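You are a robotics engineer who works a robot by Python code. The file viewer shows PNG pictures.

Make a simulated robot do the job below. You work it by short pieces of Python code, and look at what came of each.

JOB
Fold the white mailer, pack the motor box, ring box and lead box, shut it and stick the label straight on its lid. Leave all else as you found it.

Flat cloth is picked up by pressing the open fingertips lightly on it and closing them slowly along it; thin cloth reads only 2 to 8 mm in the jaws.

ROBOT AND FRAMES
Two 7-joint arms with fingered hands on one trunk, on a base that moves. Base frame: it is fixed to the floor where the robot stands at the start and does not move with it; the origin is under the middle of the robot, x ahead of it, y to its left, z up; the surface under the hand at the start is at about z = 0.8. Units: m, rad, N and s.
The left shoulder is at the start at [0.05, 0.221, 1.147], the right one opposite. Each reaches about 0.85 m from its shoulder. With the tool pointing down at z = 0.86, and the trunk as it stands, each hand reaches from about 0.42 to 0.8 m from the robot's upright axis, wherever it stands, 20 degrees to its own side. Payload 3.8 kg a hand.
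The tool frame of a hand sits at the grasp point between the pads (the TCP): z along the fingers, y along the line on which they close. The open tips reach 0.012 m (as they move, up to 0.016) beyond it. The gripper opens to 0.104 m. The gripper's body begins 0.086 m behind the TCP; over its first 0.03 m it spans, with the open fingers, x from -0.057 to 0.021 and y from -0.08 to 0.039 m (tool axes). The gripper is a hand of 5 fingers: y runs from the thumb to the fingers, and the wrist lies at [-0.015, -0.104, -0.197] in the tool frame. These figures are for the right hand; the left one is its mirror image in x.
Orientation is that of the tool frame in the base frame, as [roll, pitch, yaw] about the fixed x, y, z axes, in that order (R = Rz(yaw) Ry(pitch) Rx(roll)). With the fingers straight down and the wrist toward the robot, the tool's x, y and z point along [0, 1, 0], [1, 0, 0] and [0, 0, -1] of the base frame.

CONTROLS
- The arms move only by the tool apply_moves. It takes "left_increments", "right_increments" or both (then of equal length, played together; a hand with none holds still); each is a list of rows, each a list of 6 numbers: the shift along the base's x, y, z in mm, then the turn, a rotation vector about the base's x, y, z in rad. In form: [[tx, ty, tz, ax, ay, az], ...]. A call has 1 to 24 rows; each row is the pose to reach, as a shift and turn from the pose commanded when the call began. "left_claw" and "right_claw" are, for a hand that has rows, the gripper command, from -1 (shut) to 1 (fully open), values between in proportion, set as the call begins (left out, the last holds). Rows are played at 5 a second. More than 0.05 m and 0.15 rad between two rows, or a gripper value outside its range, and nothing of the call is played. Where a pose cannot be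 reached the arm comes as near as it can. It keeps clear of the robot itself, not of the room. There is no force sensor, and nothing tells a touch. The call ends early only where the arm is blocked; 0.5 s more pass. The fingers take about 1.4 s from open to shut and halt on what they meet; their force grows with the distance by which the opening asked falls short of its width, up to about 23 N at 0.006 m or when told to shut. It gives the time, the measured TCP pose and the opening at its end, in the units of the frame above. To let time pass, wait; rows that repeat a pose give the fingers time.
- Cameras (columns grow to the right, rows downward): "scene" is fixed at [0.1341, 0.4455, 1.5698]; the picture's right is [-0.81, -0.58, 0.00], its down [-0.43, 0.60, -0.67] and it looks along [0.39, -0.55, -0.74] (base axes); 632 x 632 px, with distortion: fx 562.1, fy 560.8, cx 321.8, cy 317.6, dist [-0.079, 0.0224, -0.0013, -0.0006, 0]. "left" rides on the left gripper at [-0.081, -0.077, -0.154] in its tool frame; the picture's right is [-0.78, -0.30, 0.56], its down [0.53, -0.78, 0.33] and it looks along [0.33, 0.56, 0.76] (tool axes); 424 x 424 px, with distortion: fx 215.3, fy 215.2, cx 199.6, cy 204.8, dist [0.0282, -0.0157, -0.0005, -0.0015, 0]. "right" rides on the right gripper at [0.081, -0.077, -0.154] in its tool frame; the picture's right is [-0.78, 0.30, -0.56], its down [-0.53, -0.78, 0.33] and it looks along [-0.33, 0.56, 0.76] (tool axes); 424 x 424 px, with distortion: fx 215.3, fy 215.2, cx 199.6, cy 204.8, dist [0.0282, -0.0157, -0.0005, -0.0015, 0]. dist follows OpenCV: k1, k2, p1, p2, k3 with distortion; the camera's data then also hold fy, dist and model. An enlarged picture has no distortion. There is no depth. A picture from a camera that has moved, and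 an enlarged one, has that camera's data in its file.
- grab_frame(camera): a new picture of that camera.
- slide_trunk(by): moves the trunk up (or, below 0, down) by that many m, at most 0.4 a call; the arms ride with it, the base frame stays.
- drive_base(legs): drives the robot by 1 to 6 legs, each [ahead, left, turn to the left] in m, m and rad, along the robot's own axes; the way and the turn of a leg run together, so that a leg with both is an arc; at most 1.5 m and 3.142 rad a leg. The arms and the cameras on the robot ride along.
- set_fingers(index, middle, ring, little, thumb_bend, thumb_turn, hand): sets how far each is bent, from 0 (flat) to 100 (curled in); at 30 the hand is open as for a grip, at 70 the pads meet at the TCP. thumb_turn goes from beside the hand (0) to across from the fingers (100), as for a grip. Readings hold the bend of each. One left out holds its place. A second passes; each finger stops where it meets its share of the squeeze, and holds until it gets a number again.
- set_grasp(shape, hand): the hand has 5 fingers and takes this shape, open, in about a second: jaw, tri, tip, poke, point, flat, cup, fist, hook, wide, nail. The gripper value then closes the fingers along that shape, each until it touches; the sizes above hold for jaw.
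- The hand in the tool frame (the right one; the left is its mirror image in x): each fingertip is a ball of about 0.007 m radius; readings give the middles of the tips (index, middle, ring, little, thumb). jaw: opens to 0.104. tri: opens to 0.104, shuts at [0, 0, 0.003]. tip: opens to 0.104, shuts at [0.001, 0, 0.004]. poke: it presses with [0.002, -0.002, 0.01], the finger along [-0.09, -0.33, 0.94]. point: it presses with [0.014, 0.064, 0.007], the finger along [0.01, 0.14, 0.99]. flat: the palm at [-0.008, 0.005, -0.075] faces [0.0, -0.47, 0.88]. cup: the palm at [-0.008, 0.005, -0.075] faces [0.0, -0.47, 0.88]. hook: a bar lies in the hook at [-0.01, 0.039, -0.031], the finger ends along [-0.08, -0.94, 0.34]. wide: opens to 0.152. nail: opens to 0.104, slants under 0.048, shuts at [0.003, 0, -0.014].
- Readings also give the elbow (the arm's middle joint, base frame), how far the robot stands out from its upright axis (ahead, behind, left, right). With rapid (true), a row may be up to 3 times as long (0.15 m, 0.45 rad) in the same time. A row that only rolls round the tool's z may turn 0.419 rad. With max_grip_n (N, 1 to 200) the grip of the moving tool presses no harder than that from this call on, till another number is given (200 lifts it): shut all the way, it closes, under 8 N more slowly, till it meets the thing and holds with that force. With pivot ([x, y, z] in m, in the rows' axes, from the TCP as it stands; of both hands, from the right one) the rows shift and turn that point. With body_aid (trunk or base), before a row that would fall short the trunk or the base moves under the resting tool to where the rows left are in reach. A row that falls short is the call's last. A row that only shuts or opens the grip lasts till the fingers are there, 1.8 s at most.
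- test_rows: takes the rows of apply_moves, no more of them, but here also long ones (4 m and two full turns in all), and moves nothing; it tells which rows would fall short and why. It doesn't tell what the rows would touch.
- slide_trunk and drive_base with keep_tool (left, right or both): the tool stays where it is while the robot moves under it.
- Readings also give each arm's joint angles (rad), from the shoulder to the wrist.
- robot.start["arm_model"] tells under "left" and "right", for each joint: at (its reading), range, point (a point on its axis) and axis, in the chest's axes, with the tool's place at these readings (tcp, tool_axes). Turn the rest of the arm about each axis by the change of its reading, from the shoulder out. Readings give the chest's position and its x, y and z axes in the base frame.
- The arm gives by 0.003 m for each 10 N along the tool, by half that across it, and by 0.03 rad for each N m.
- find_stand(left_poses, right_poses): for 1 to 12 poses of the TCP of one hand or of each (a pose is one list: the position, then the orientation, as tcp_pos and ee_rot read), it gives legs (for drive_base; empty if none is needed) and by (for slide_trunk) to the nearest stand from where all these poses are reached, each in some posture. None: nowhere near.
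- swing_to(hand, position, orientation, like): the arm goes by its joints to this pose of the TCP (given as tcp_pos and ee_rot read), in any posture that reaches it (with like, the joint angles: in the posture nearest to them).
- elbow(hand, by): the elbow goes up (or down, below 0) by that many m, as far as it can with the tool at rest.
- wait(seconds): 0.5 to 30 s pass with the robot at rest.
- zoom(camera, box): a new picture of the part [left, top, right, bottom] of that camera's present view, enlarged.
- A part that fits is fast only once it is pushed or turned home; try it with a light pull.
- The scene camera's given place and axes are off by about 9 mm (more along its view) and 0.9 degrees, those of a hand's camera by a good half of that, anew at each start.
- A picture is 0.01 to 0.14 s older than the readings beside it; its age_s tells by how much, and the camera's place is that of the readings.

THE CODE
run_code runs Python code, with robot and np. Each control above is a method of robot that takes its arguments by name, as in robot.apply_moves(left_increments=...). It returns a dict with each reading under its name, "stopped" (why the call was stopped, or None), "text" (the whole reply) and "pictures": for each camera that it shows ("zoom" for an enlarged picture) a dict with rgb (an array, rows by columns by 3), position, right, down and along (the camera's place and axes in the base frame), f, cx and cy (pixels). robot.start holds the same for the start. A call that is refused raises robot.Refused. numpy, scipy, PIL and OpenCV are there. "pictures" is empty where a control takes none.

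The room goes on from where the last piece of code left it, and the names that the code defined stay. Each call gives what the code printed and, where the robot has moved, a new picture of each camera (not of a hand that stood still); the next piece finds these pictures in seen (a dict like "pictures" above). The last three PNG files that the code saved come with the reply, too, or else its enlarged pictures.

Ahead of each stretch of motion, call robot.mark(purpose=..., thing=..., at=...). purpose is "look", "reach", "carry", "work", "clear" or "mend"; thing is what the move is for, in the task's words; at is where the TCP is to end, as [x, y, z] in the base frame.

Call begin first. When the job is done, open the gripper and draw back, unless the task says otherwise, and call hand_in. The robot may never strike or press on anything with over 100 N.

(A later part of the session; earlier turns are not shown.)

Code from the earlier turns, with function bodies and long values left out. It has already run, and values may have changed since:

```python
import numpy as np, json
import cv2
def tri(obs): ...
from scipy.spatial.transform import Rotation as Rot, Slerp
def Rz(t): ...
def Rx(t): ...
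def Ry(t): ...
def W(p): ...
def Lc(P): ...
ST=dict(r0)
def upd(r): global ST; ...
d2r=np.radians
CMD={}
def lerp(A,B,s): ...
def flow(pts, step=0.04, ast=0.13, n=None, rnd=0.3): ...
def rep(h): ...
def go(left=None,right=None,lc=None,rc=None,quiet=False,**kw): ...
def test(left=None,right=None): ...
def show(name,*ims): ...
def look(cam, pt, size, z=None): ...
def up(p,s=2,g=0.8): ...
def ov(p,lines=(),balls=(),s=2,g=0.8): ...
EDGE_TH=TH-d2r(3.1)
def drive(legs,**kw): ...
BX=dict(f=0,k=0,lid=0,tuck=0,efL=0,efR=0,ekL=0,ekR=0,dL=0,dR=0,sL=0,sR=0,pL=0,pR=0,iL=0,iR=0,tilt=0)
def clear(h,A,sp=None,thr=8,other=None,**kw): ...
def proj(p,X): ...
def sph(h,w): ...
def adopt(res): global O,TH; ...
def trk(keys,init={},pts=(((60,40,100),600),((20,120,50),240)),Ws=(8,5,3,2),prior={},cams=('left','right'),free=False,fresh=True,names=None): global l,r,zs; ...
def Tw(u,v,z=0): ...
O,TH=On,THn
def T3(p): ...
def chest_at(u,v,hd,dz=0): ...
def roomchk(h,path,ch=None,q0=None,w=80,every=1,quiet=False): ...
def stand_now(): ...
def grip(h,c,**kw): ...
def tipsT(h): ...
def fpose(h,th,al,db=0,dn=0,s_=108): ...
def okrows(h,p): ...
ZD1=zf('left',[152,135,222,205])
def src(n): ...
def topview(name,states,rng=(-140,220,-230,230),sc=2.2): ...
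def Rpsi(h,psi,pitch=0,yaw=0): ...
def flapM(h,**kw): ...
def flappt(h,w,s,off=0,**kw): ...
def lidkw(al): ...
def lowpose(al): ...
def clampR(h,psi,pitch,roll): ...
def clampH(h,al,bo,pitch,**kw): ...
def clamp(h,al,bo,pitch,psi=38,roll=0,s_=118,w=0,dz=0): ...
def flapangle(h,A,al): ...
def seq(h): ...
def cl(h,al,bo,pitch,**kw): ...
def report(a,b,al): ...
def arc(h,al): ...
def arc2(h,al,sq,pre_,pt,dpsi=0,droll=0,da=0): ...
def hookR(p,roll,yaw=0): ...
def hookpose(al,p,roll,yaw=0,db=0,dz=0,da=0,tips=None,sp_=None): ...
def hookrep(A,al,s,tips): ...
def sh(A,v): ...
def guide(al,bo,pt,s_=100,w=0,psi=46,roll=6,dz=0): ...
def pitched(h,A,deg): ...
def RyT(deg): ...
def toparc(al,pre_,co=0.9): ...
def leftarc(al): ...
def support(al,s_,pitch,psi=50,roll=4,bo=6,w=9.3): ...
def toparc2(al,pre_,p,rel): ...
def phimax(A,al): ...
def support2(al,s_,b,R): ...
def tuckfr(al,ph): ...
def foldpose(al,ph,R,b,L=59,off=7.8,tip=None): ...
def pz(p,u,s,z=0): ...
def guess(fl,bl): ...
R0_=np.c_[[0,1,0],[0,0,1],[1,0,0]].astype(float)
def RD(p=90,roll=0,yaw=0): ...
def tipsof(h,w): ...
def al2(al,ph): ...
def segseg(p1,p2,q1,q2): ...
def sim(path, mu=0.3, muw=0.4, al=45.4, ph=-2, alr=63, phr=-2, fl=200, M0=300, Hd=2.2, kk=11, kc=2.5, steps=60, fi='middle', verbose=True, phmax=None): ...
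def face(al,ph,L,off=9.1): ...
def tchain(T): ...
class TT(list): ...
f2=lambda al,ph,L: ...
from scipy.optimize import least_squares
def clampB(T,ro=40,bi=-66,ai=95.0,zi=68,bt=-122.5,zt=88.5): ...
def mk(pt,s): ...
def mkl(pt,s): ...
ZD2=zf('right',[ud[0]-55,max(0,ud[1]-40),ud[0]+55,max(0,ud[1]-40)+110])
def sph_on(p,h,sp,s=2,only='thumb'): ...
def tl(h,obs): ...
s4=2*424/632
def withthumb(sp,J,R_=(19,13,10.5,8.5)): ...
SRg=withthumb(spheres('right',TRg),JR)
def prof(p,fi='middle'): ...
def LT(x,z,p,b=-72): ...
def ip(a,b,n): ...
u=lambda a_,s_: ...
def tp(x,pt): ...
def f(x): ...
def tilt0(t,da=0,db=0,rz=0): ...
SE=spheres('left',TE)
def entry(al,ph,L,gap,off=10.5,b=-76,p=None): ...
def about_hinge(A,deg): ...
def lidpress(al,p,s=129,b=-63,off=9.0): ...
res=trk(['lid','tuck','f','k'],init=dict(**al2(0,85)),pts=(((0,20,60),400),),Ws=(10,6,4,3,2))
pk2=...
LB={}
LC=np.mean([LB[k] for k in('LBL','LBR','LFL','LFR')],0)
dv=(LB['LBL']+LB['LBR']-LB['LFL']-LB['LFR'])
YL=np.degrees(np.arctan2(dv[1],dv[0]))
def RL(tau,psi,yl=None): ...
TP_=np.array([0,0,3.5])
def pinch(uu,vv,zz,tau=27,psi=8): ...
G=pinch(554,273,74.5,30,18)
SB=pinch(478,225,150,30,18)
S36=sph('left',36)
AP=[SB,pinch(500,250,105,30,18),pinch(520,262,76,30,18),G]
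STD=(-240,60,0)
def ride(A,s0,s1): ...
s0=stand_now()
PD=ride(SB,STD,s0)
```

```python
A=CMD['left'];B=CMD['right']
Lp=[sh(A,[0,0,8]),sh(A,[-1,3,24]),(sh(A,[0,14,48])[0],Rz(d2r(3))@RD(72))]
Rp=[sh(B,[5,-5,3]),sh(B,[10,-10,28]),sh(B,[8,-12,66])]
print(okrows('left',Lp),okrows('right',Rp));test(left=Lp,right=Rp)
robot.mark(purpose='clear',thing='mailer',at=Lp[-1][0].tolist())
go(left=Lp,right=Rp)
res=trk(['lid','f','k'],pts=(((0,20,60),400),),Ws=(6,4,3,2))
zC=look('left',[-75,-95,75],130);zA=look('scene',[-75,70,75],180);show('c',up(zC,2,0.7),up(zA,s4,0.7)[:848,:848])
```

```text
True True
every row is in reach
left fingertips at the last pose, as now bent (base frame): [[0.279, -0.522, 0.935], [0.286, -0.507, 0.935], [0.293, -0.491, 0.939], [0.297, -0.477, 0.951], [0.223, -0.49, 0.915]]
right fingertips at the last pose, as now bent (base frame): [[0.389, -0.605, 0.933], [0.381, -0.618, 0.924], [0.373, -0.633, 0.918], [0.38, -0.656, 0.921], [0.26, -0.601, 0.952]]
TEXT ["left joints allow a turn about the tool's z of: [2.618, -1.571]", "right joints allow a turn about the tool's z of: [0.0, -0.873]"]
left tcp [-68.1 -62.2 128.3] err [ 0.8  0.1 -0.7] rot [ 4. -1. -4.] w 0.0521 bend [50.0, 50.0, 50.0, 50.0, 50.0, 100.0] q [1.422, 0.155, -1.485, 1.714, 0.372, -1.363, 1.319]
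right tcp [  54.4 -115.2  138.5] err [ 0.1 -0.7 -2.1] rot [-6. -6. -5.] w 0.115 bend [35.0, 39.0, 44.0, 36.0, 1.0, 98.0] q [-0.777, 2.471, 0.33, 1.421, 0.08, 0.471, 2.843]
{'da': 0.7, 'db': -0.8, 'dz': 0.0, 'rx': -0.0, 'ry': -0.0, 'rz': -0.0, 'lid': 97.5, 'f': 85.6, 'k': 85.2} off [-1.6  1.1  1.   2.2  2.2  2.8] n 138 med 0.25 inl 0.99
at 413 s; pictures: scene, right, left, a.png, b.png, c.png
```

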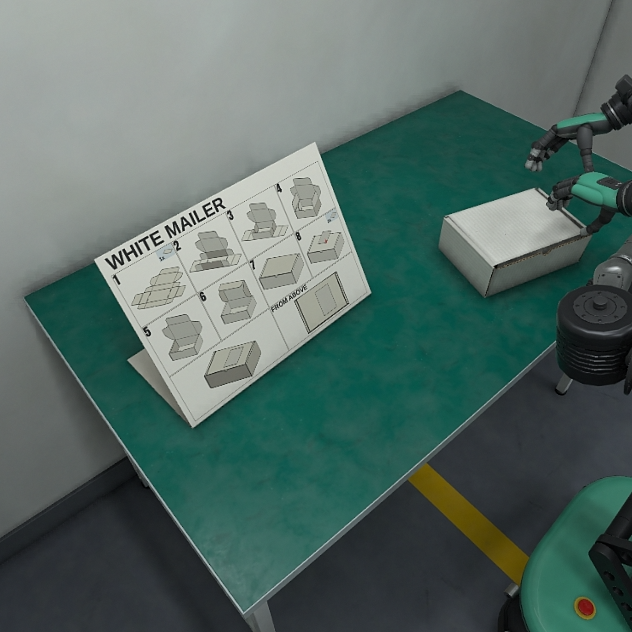

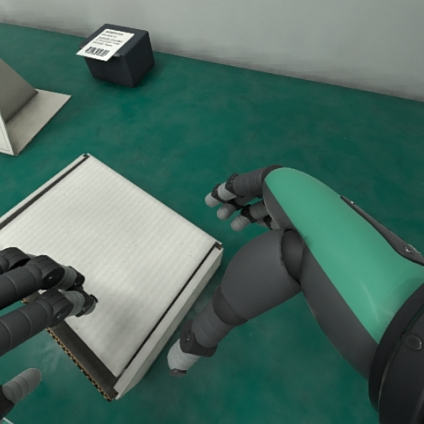

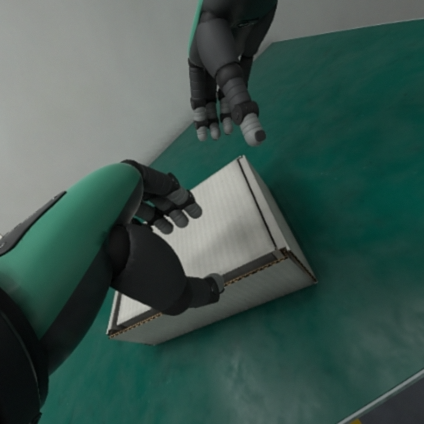

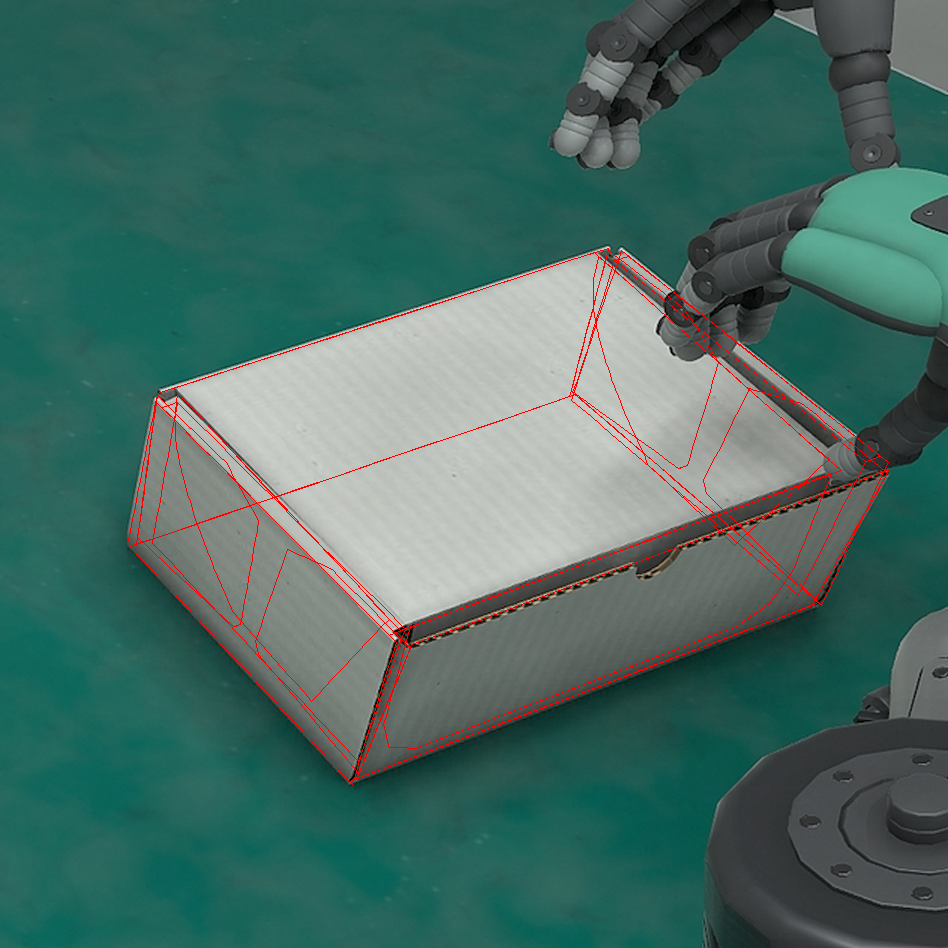

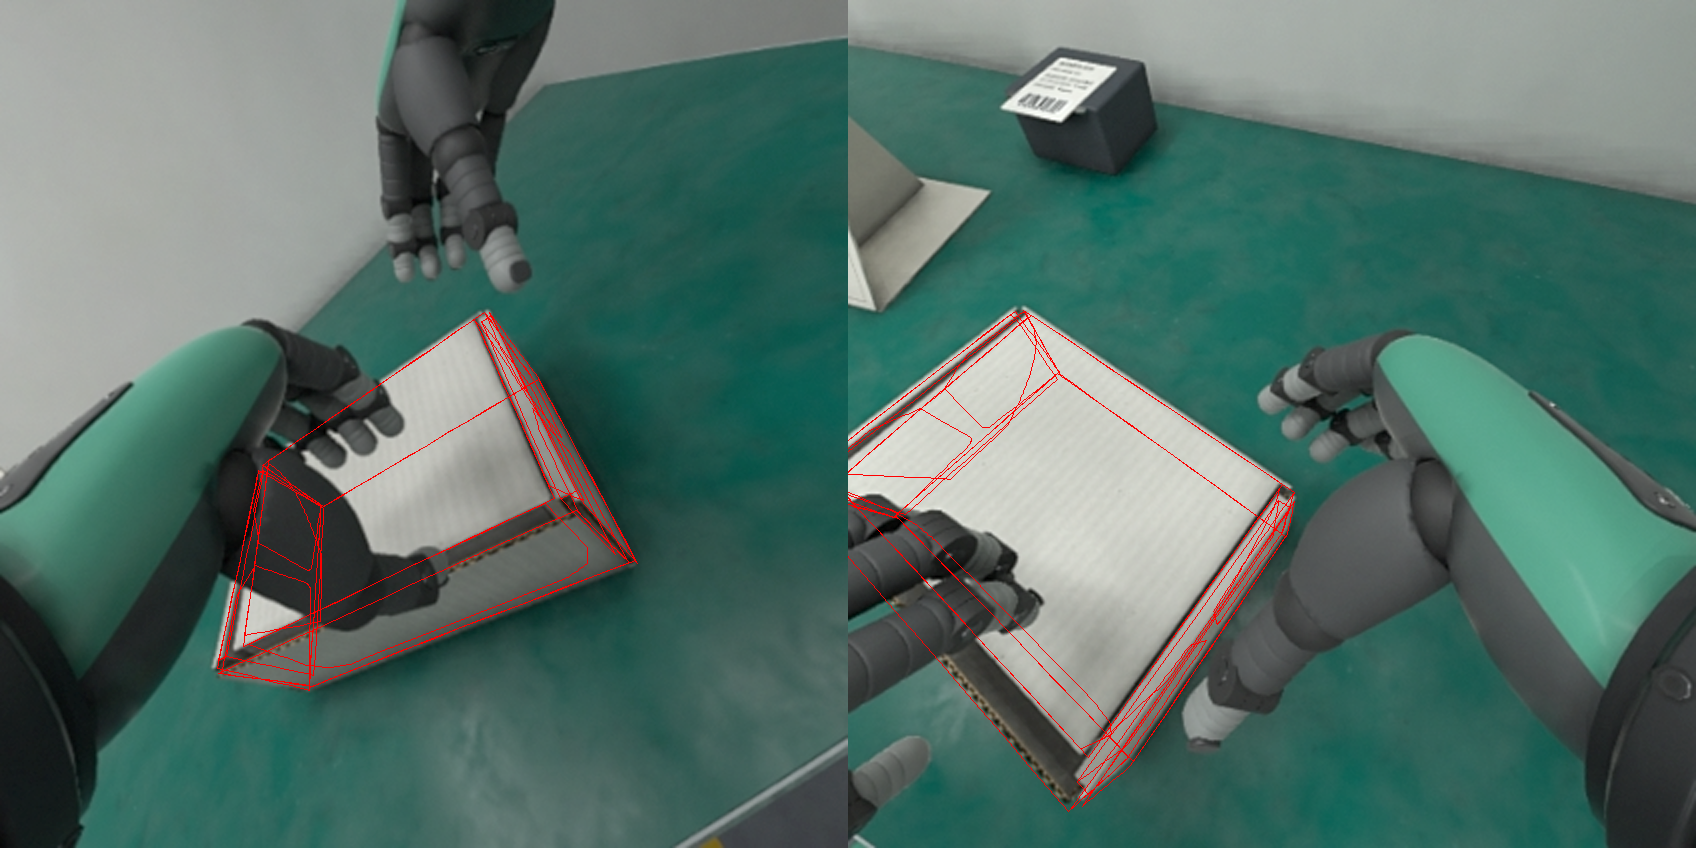

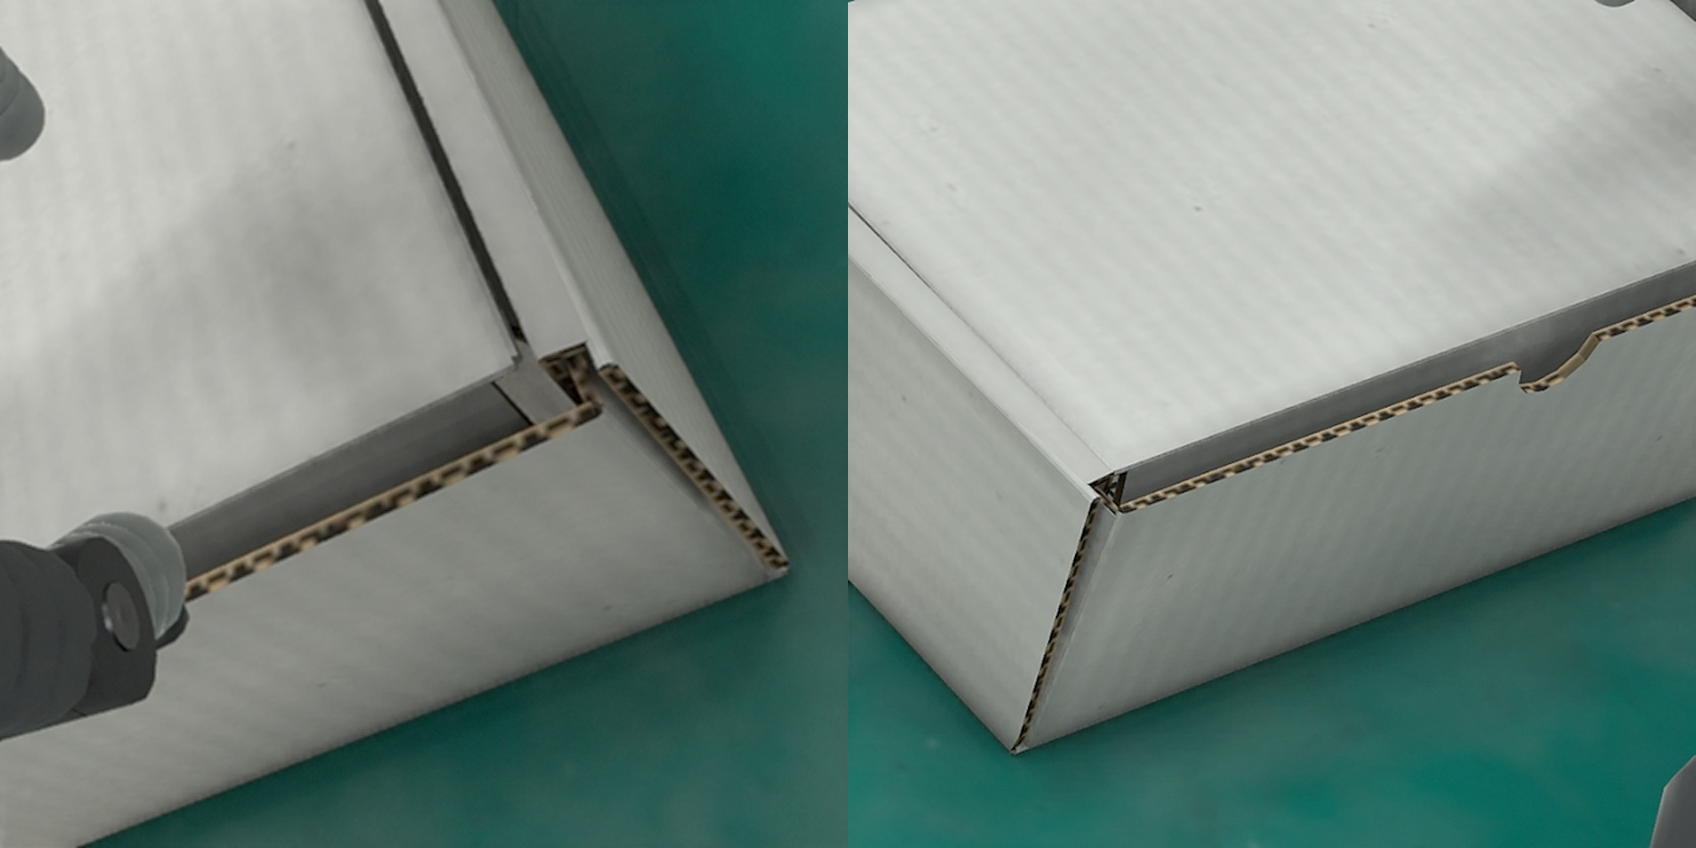

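```python
adopt({k:res[k] for k in('da','db','rz')});BX.update(k=85.2,f=85.6,lid=96.5)
s0=stand_now();STD=(s0[0]+180*np.cos(d2r(s0[2])),s0[1]+180*np.sin(d2r(s0[2])),s0[2])
SB=pinch(478,228,165,30,18);PD=ride(SB,STD,s0);print(T3(PD[0]).round(0))
A=CMD['left'];mid=(lerp(A,PD,0.35)[0]+[0,0,0.02],lerp(A,PD,0.3)[1])
Lp=flow([A,mid,PD],step=0.035,ast=0.12);print(len(Lp),okrows('left',Lp))
for A_ in Lp: print(T3(A_[0]).round(0),clear('left',A_,sp=SE,thr=25,other=(CMD['right'],SRg)))
roomchk('left',Lp,every=3,w=52)
for s in np.linspace(0,1,5):
    si=tuple(np.array(s0)*(1-s)+np.array(STD)*s);A_=ride(PD,s0,si);roomchk('left',[A_],ch=chest_at(*si),q0=[1.0,0.5,-1.1,1.5,-0.8,-1,1.5],w=104);print('    ',clear('left',A_,sp=sph('left',104),thr=30),clear('right',ride(CMD['right'],s0,si),sp=SRg,thr=30))
test(left=Lp);print(ST['stands out'])
```

```text
O [ 0.342 -0.48   0.799] TH -27.39 edge a -198.6
[295. 216. 167.]
9 True
[135.  12. 139.] []
[154.  37. 150.] []
[174.  62. 158.] []
[193.  86. 162.] []
[213. 111. 164.] []
[234. 137. 164.] []
[254. 163. 165.] []
[275. 190. 166.] []
[295. 216. 167.] []
0 [135.  12. 139.] [ 1.44  0.21 -1.49  1.74  0.31 -1.37  1.34] e0.0 board littleT 333 table thumbT 113 elb [-99. 374. 271.]
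3 [193.  86. 162.] [ 1.46  0.35 -1.54  1.75  0.1  -1.33  1.39] e0.0 board littleT 258 table thumbT 130 elb [-106.  412.  279.]
6 [254. 163. 165.] [ 1.44  0.41 -1.63  1.61 -0.25 -1.31  1.57] e0.0 board ringT 175 table thumbT 127 elb [-114.  429.  270.]
8 [295. 216. 167.] [ 1.42  0.39 -1.68  1.42 -0.47 -1.3   1.73] e0.0 board ringT 120 table wrist 107 elb [-115.  425.  263.]
0 [295. 216. 167.] [ 1.02  0.33 -1.13  1.42 -0.8  -1.1   1.43] e0.0 board ringT 124 table thumbT 105 elb [-155.  407.  175.]
     [] []
0 [340. 218. 167.] [ 1.02  0.33 -1.13  1.42 -0.8  -1.1   1.43] e0.0 board ringT 96 table thumbT 105 elb [-110.  410.  175.]
     [] []
0 [385. 221. 167.] [ 1.02  0.33 -1.13  1.42 -0.8  -1.1   1.43] e0.0 board ringT 77 table elbow 105 elb [-65. 412. 175.]
     [] []
0 [430. 224. 167.] [ 1.02  0.33 -1.13  1.42 -0.8  -1.1   1.43] e0.0 board littleT 64 table elbow 105 elb [-20. 415. 175.]
     [] []
0 [475. 227. 167.] [ 1.02  0.33 -1.13  1.42 -0.8  -1.1   1.43] e0.0 board little2 67 table elbow 105 elb [ 25. 418. 175.]
     [] []
every row is in reach
left fingertips at the last pose, as now bent (base frame): [[0.496, -0.327, 0.992], [0.495, -0.31, 0.995], [0.491, -0.294, 1.0], [0.481, -0.282, 1.01], [0.462, -0.313, 0.935]]
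[0.698, 0.372, 0.361, 0.466]
at 413 s; pictures: scene
```

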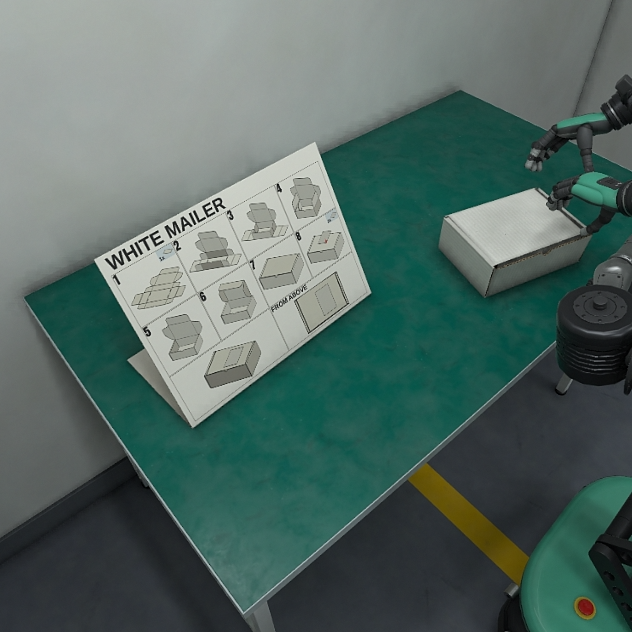

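```python
robot.mark(purpose='reach',thing='label',at=SB[0].tolist())
go(left=Lp)
upd(robot.set_grasp(shape='tri',hand='left'))
drive([[0.18,0.0,0.0]])
print(stand_now());rep('left');rep('right');print(np.round(np.array(ST['left_fingertips'])*1000,1).tolist(),tipsT('left').tolist())
def lookT(cam,pt,size): return look(cam,Lc(Tw(*pt)),size)
zl=lookT('left',[590,275,70],190);zr=lookT('right',[590,275,70],190)
show('a',up(zl,2),up(zr,2))
```

```text
TEXT ["left joints allow a turn about the tool's z of: [1.745, -1.92]"]
left tcp [ 45.  206.3 167.7] err [0.5 0.1 1. ] rot [-2.  0.  0.] w 0.052 bend [50.0, 50.0, 50.0, 50.0, 50.0, 100.0] q [1.415, 0.387, -1.679, 1.415, -0.469, -1.304, 1.723]
['clock: 418.5', 'trunk travel left (down, up): [-0.225, 0.232]', 'robot x, y, heading: [-0.0651, -0.3073, -0.151]', 'stands out: [0.759, 0.365, 0.373, 0.466]', 'chest position: [-0.0535, -0.3075, 1.1533]', 'chest axes: [[0.9782, -0.1513, -0.1421], [0.1529, 0.9882, 0.0001], [0.1404, -0.0218, 0.9899]]']
(np.float64(-235.43093587793268), np.float64(111.33571582654369), np.float64(3.562046460022602))
left tcp [216.6 263.3 165.4] err [ 1.  -0.  -1.3] rot [4. 1. 0.] w 0.0993 bend [31.0, 30.0, 95.0, 96.0, 17.0, 97.0] q [1.415, 0.386, -1.681, 1.414, -0.471, -1.306, 1.719]
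right tcp [224.1 -58.1 138.2] err [ 0.7 -0.3 -2.4] rot [-6. -4. -3.] w 0.115 bend [35.0, 39.0, 44.0, 36.0, 1.0, 98.0] q [-0.777, 2.471, 0.33, 1.421, 0.08, 0.471, 2.843]
[[-9.4, 57.7, 2.8], [8.8, 59.2, 4.3], [25.0, -6.3, -54.8], [37.0, -8.0, -61.8], [-0.1, -59.5, 1.3]] [[510.1, 216.9, 212.5], [507.4, 234.7, 216.0], [421.6, 233.2, 189.9], [412.0, 242.6, 193.6], [447.9, 226.6, 113.2]]
at 419 s; pictures: scene, right, left, a.png
```

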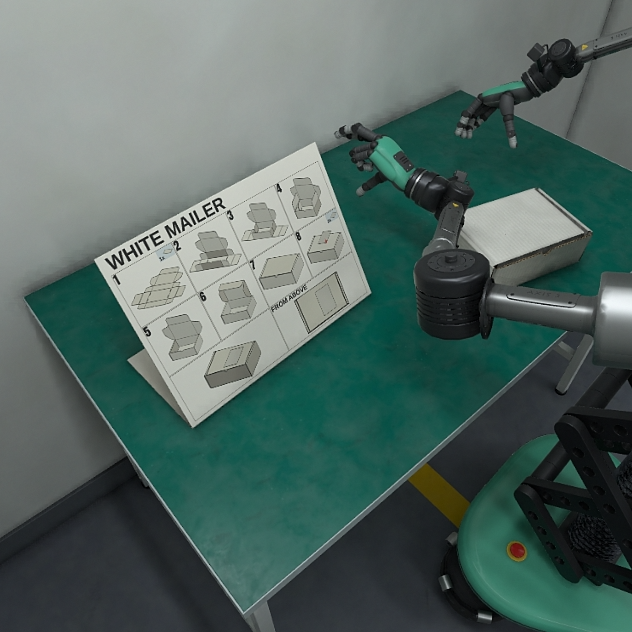

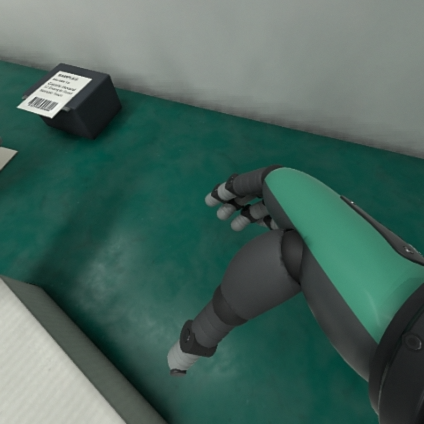

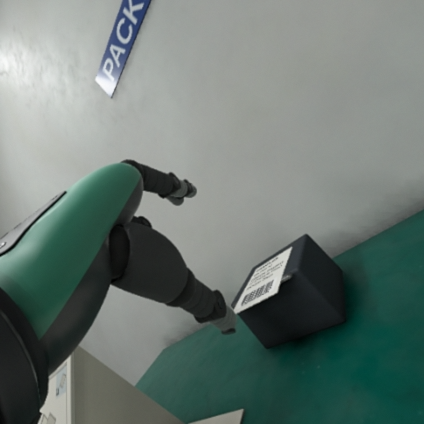

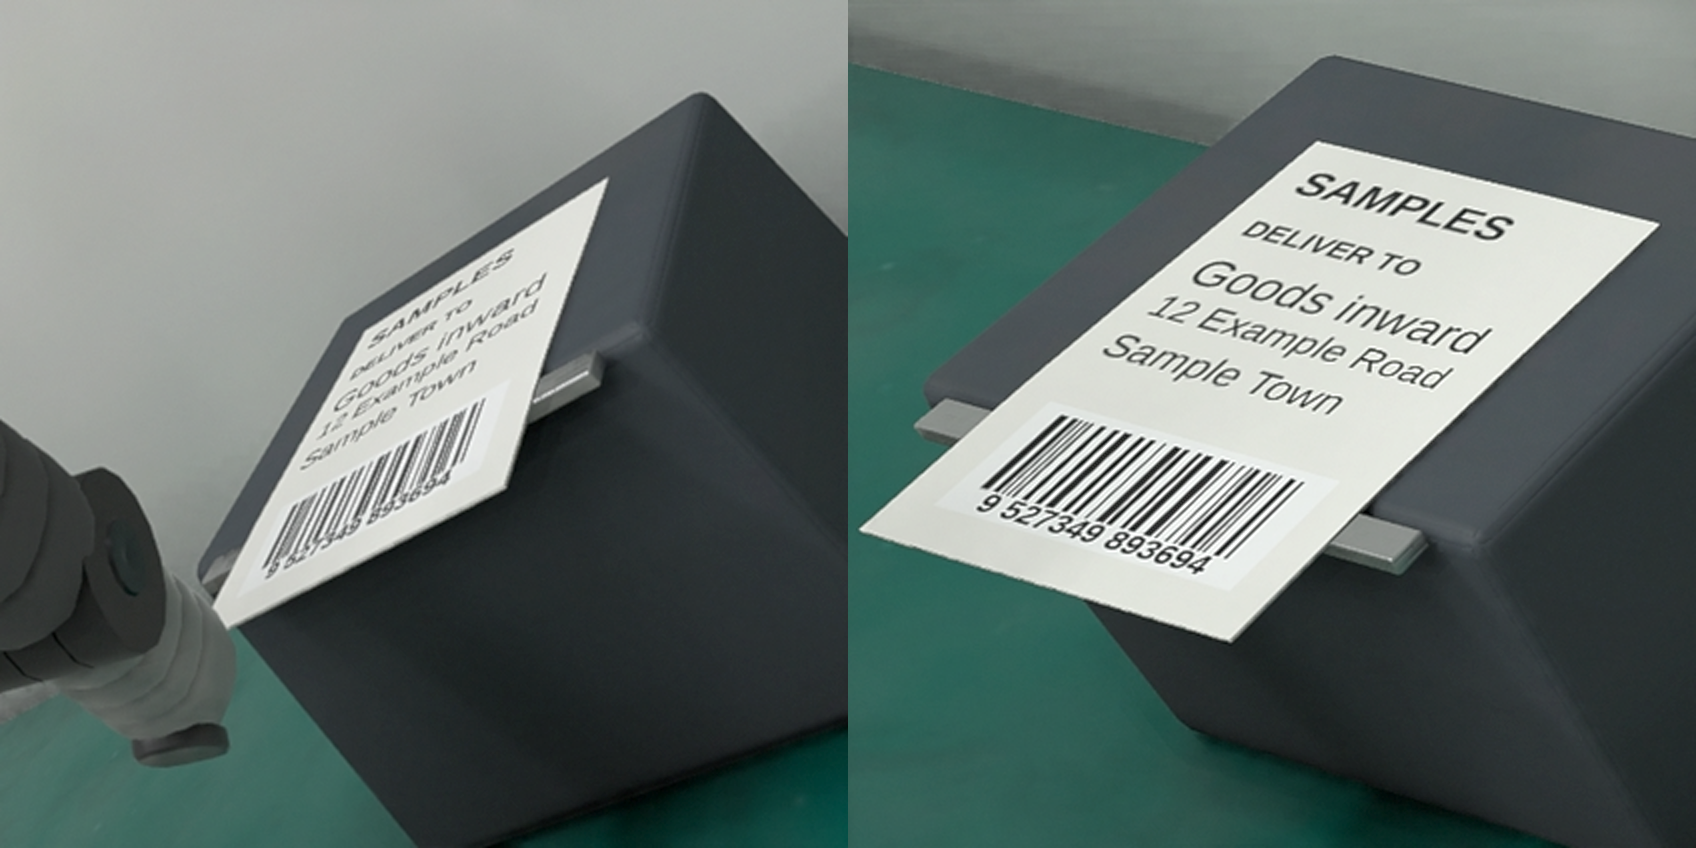

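```python
LD=(113.9,76.2)
CN={'BL':(1,1),'BR':(1,-1),'FR':(-1,-1),'FL':(-1,1)}
def labpt(x,c): return Tw(*x[:3])+Rz(EDGE_TH+d2r(x[3]))@Ry(d2r(x[4]))@Rx(d2r(x[5]))@np.array([CN[c][0]*LD[0]/2,CN[c][1]*LD[1]/2,0])/1000
def fitlab(obs,x0,wt=0.1):
    def f(x): return np.r_[np.concatenate([(proj(p,labpt(x,c))[0]-np.array(uv))/p['f']*np.linalg.norm(labpt(x,c)-p['position'])*1000 for p,uv,c in obs]),wt*(x[4:6]-np.array(x0[4:6]))]
    s_=least_squares(f,x0);print(s_.x.round(1),'res',s_.fun.round(1));return s_.x
oL=[(zl,u(a_,2),c) for a_,c in(((364,330),'BL'),((608,178),'BR'),((507,487),'FR'))]
oR=[(zr,u(a_,2),c) for a_,c in(((470,142),'BL'),((811,224),'BR'),((383,640),'FR'),((12,529),'FL'))]
x0=[596,275,75,-0.8,0,0]
xl=fitlab(oL,x0,2);xr=fitlab(oR,x0,2);XL=fitlab(oL+oR,x0,1)
for a_,b_,n in(((364,330),(470,142),'BL'),((608,178),(811,224),'BR'),((507,487),(383,640),'FR'),((586,376),(547,563),'bar')):
    X,e=tri([(zl,u(a_,2)),(zr,u(b_,2))]);print(n,T3(X).round(1),np.round(np.array(e)*1000,1))
print(T3(zl['position']),T3(zr['position']))
```

```text
[593.6 273.5  76.5  -0.6  -0.3   0.2] res [ 0.   0.5  0.4 -0.2 -0.4 -0.3 -0.6  0.3]
[596.4 275.9  76.1  -0.8  -0.2   0. ] res [-0.2  0.2  0.3  0.1 -0.1 -0.3 -0.   0.  -0.4  0. ]
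[596.2 275.4  76.1  -0.9  -0.4   0.3] res [-0.3  0.  -0.5 -0.  -1.3 -0.5 -0.  -0.1  0.7  0.4  0.4  0.4  0.2  0.3 -0.4  0.3]
BL [653.5 312.3  76.7] [0.1 0.1]
BR [652.1 236.2  76.6] [0.5 0.5]
FR [538.8 238.   75.2] [0.8 0.8]
bar [563.4 226.8  74.5] [0.1 0.1]
[330.264 104.222 161.121] [ 346.467 -107.201  317.363]
at 419 s; pictures: none, as the robot has not moved
```

```python
YL=-0.85
G=pinch(554.5,275,75.3,30,18)
Lp=flow([CMD['left'],pinch(498,248,110,30,18),pinch(520,263,78,30,18),G],step=0.024)
print(len(Lp),okrows('left',Lp));q=roomchk('left',Lp,w=50,every=1)
for A_ in Lp: print(clear('left',A_,sp=sph('left',50),thr=25),end=' ')
test(left=Lp)
```

```text
6 True
0 [483. 234. 146.] [ 1.39  0.37 -1.7   1.34 -0.5  -1.27  1.78] e0.0 board little1 63 table wrist 87 elb [ 64. 431. 255.]
1 [490. 242. 126.] [ 1.36  0.35 -1.71  1.27 -0.53 -1.24  1.83] e0.0 board palm 58 table wrist 66 elb [ 63. 426. 248.]
2 [499. 250. 106.] [ 1.34  0.32 -1.73  1.18 -0.56 -1.2   1.89] e0.0 board palm 52 table wrist 47 elb [ 62. 418. 240.]
3 [511. 258.  88.] [ 1.32  0.28 -1.74  1.06 -0.59 -1.15  1.96] e0.0 board palm 49 table wrist 30 elb [ 63. 406. 233.]
4 [530. 266.  79.] [ 1.31  0.22 -1.75  0.9  -0.61 -1.08  2.02] e0.0 board wrist 47 table wrist 22 elb [ 65. 388. 230.]
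5 [552. 274.  77.] [ 1.31  0.14 -1.75  0.7  -0.63 -0.98  2.09] e0.0 board wrist 34 table wrist 21 elb [ 69. 363. 229.]
[] ['k:cam 23', 'lid:cam 23', 'ekL:cam 25'] ['k:cam 14', 'lid:cam 17', 'ekL:cam 15', 'dL:cam 19', 'sL:cam 18', 'pL:cam 21', 'iL:cam 23'] ['k:cam 21', 'ekL:cam 22', 'sL:cam 25'] [] [] every row is in reach
left fingertips at the last pose, as now bent (base frame): [[0.769, -0.33, 0.923], [0.77, -0.313, 0.927], [0.686, -0.296, 0.9], [0.678, -0.285, 0.904], [0.71, -0.308, 0.824]]
at 419 s; pictures: scene
```

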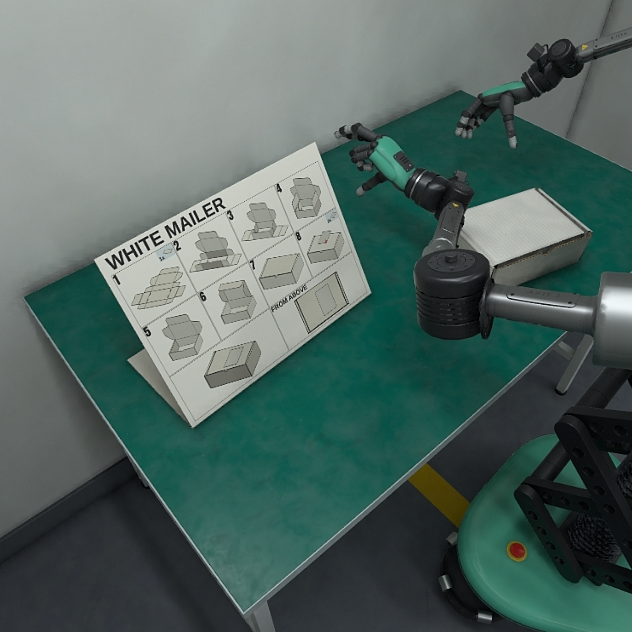

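```python
Lp=flow([CMD['left'],pinch(508,258,114,30,18),pinch(526,268,79,30,18),G],step=0.022)
print(len(Lp),okrows('left',Lp),[clear('left',A_,sp=sph('left',50),thr=25)[:1] for A_ in Lp])
robot.mark(purpose='reach',thing='label',at=G[0].tolist())
go(left=Lp,lc=32/52-1)
print(np.round(np.array(ST['left_fingertips'])*1000,1).tolist(),tipsT('left').tolist())
zl=lookT('left',[575,275,75],150);zr=lookT('right',[570,275,75],150)
def labov(p,x,s=2): return ov(p,[[Lc(labpt(x,c)) for c in('BL','BR','FR','FL','BL')]],s=s)
show('a',labov(zl,XL),labov(zr,XL))
```

```text
7 True [[], [], [], ['k:cam 24'], [], [], []]
TEXT ["left joints allow a turn about the tool's z of: [2.269, -0.349]"]
left tcp [276.3 329.1  77.4] err [-0.1 -0.5  0.4] rot [ 4. -1. -2.] w 0.0299 bend [58.0, 58.0, 95.0, 96.0, 58.0, 100.0] q [1.304, 0.143, -1.73, 0.716, -0.651, -0.983, 2.077]
[[-8.0, 22.1, 4.2], [8.1, 22.7, 3.9], [25.0, -6.3, -54.8], [36.3, -8.0, -61.1], [0.2, -24.1, 2.9]] [[567.9, 266.9, 93.3], [563.9, 282.2, 96.5], [496.5, 281.2, 101.8], [487.5, 290.2, 105.1], [541.7, 274.9, 55.2]]
at 421 s; pictures: scene, left, a.png
```

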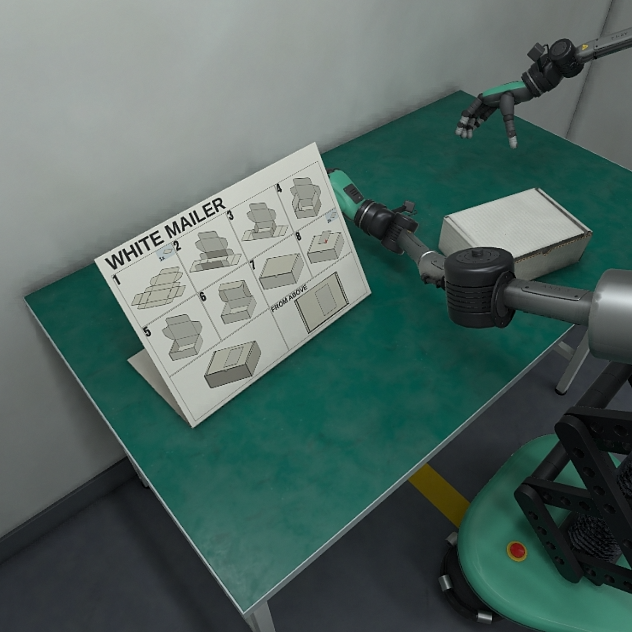

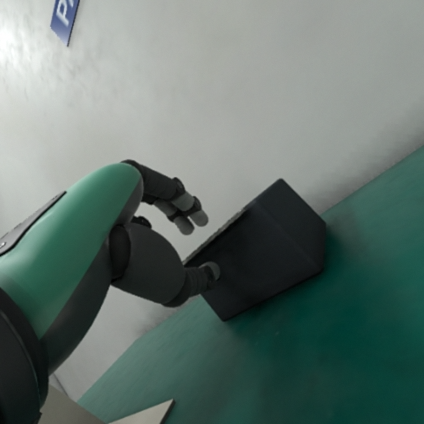

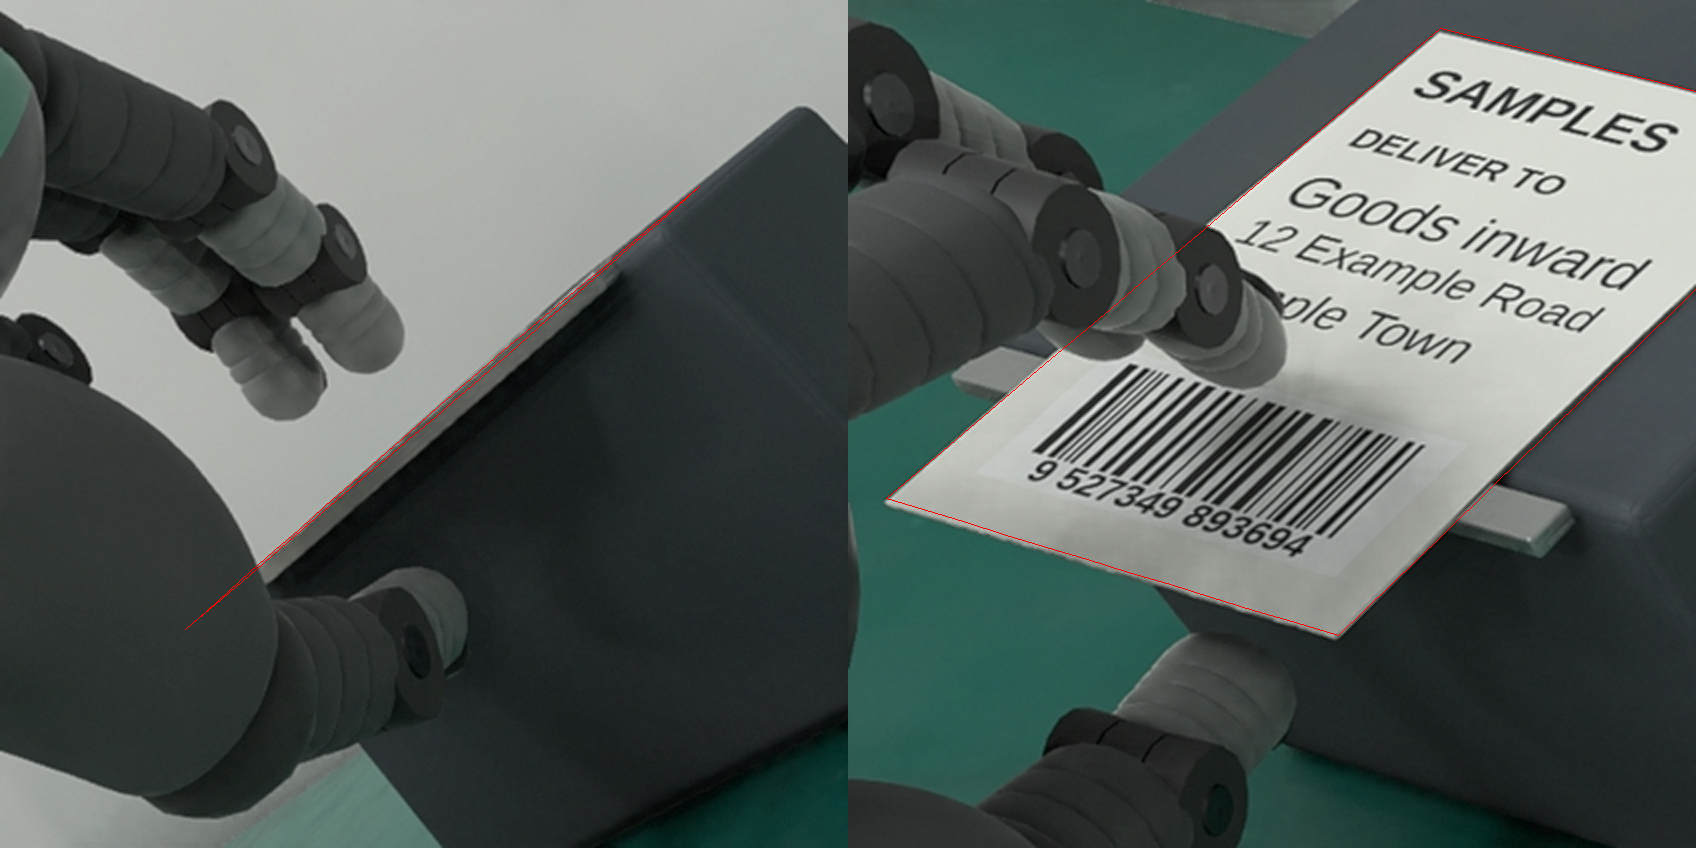

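```python
robot.mark(purpose='reach',thing='label',at=G[0].tolist())
grip('left',-1)
print(np.round(np.array(ST['left_fingertips'])*1000,1).tolist(),tipsT('left').tolist())
zl=lookT('left',[575,275,75],150);zr=lookT('right',[590,275,75],190)
show('a',labov(zl,XL),labov(zr,XL))
```

```text
left tcp [276.3 328.   79.5] err [-0.1 -1.6  2.5] rot [ 6. -4. -0.] w 0.0002 bend [68.0, 70.0, 96.0, 96.0, 70.0, 100.0] q [1.306, 0.143, -1.73, 0.716, -0.654, -0.986, 2.077]
[[-9.9, 8.8, 5.4], [7.8, 7.1, 3.3], [25.7, -6.7, -56.0], [36.3, -8.0, -61.1], [0.3, -5.3, 2.8]] [[562.4, 264.5, 83.1], [555.4, 280.8, 85.3], [494.7, 280.3, 104.0], [487.1, 289.0, 106.9], [550.7, 273.7, 73.6]]
at 422 s; pictures: scene, left, a.png
```

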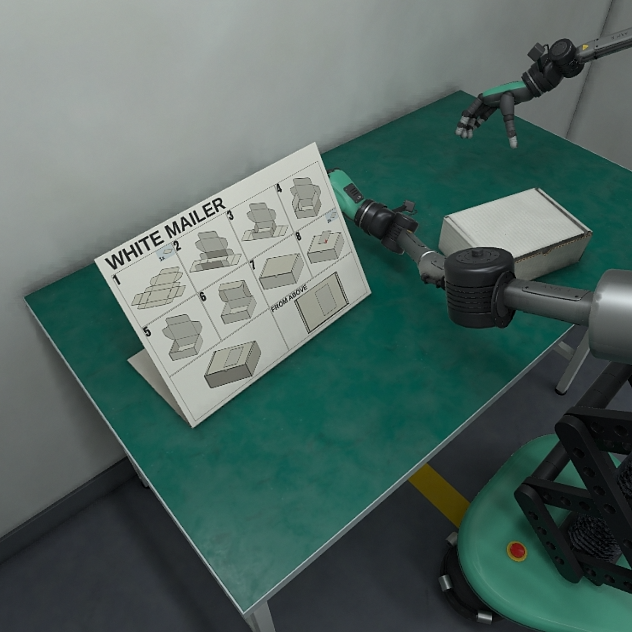

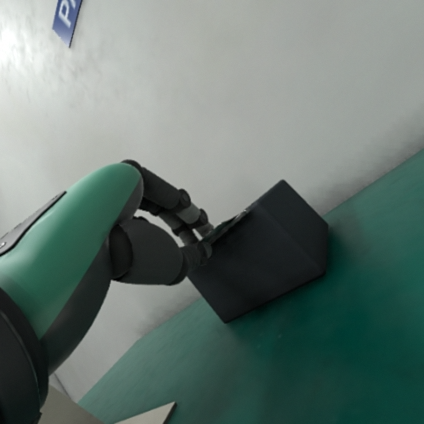

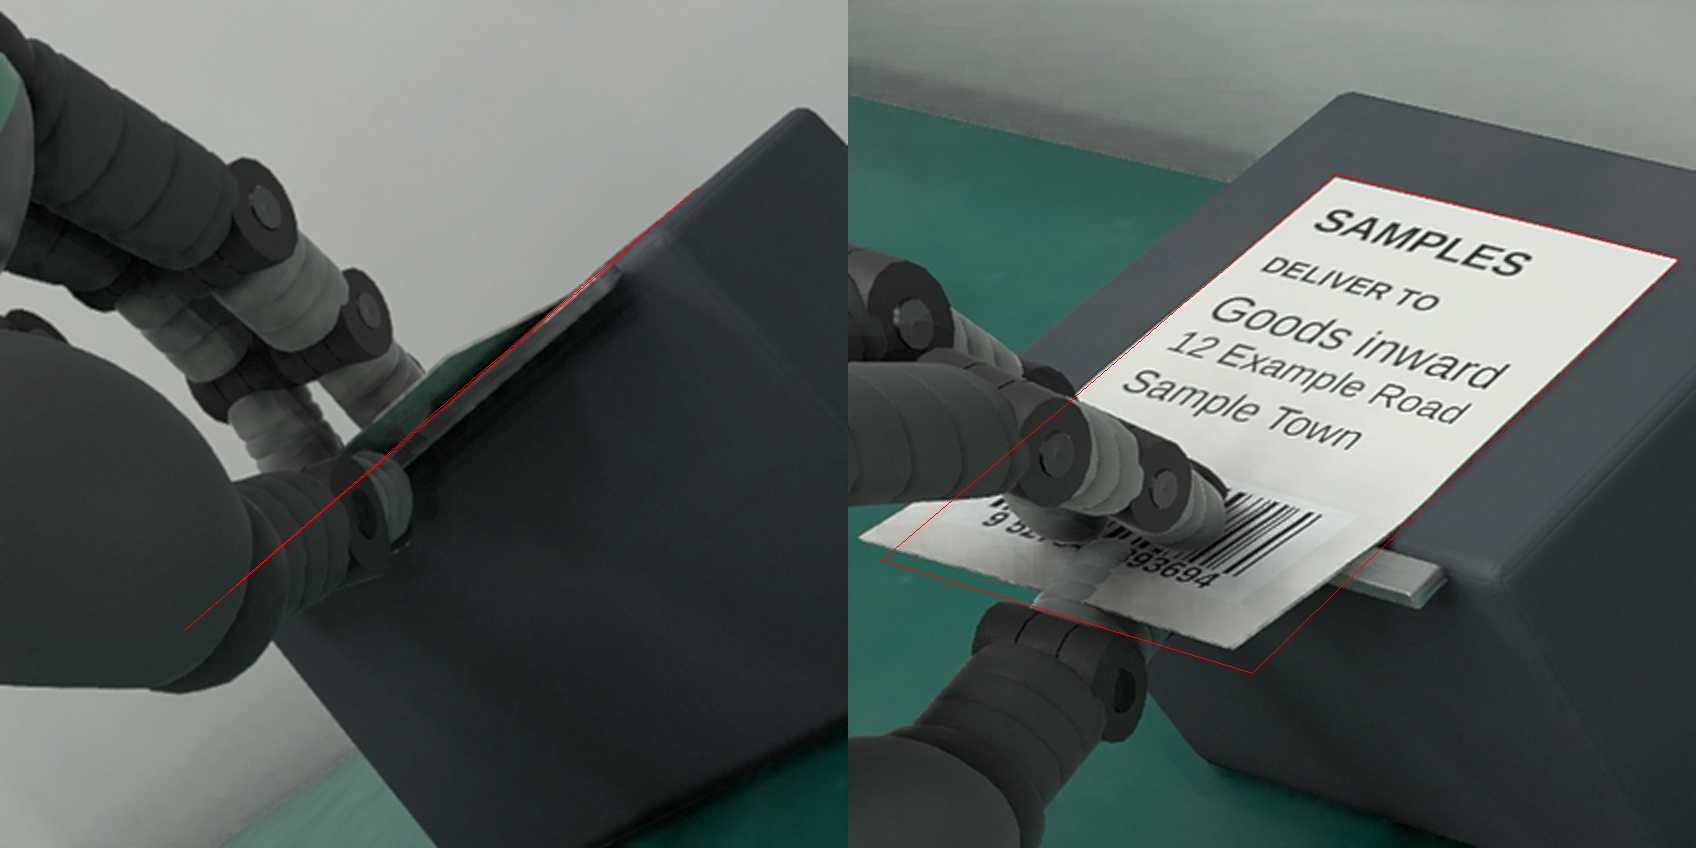

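```python
def peel(ell,th,tau):
    uf=554.5+ell;return pinch(uf-ell*np.cos(d2r(th)),275-0.015*(ell-ell*np.cos(d2r(th))),75.8+ell*np.sin(d2r(th)),tau,18)
Lp=[peel(*a_) for a_ in((24,22,30),(32,28,31),(42,32,32),(54,35,33))]
print([T3(A_[0]).round(0).tolist() for A_ in Lp])
robot.mark(purpose='work',thing='label',at=Lp[-1][0].tolist())
go(left=Lp)
print(tipsT('left').tolist())
zl=lookT('left',[590,275,90],170);zr=lookT('right',[590,275,85],190)
show('a',labov(zl,XL),labov(zr,XL))
```

```text
[[553.0, 274.0, 86.0], [555.0, 274.0, 93.0], [558.0, 274.0, 100.0], [561.0, 274.0, 109.0]]
TEXT ["left joints allow a turn about the tool's z of: [2.094, -0.524]"]
left tcp [285.5 332.2 109. ] err [-0.5  0.2  0.4] rot [ 3. -3.  3.] w 0.0002 bend [70.0, 71.0, 100.0, 100.0, 70.0, 100.0] q [1.36, 0.183, -1.672, 0.798, -0.555, -0.939, 1.932]
[[569.5, 267.6, 109.7], [564.2, 283.8, 114.5], [499.7, 278.0, 141.4], [491.9, 288.0, 145.6], [560.9, 276.2, 104.1]]
at 423 s; pictures: scene, left, a.png
```

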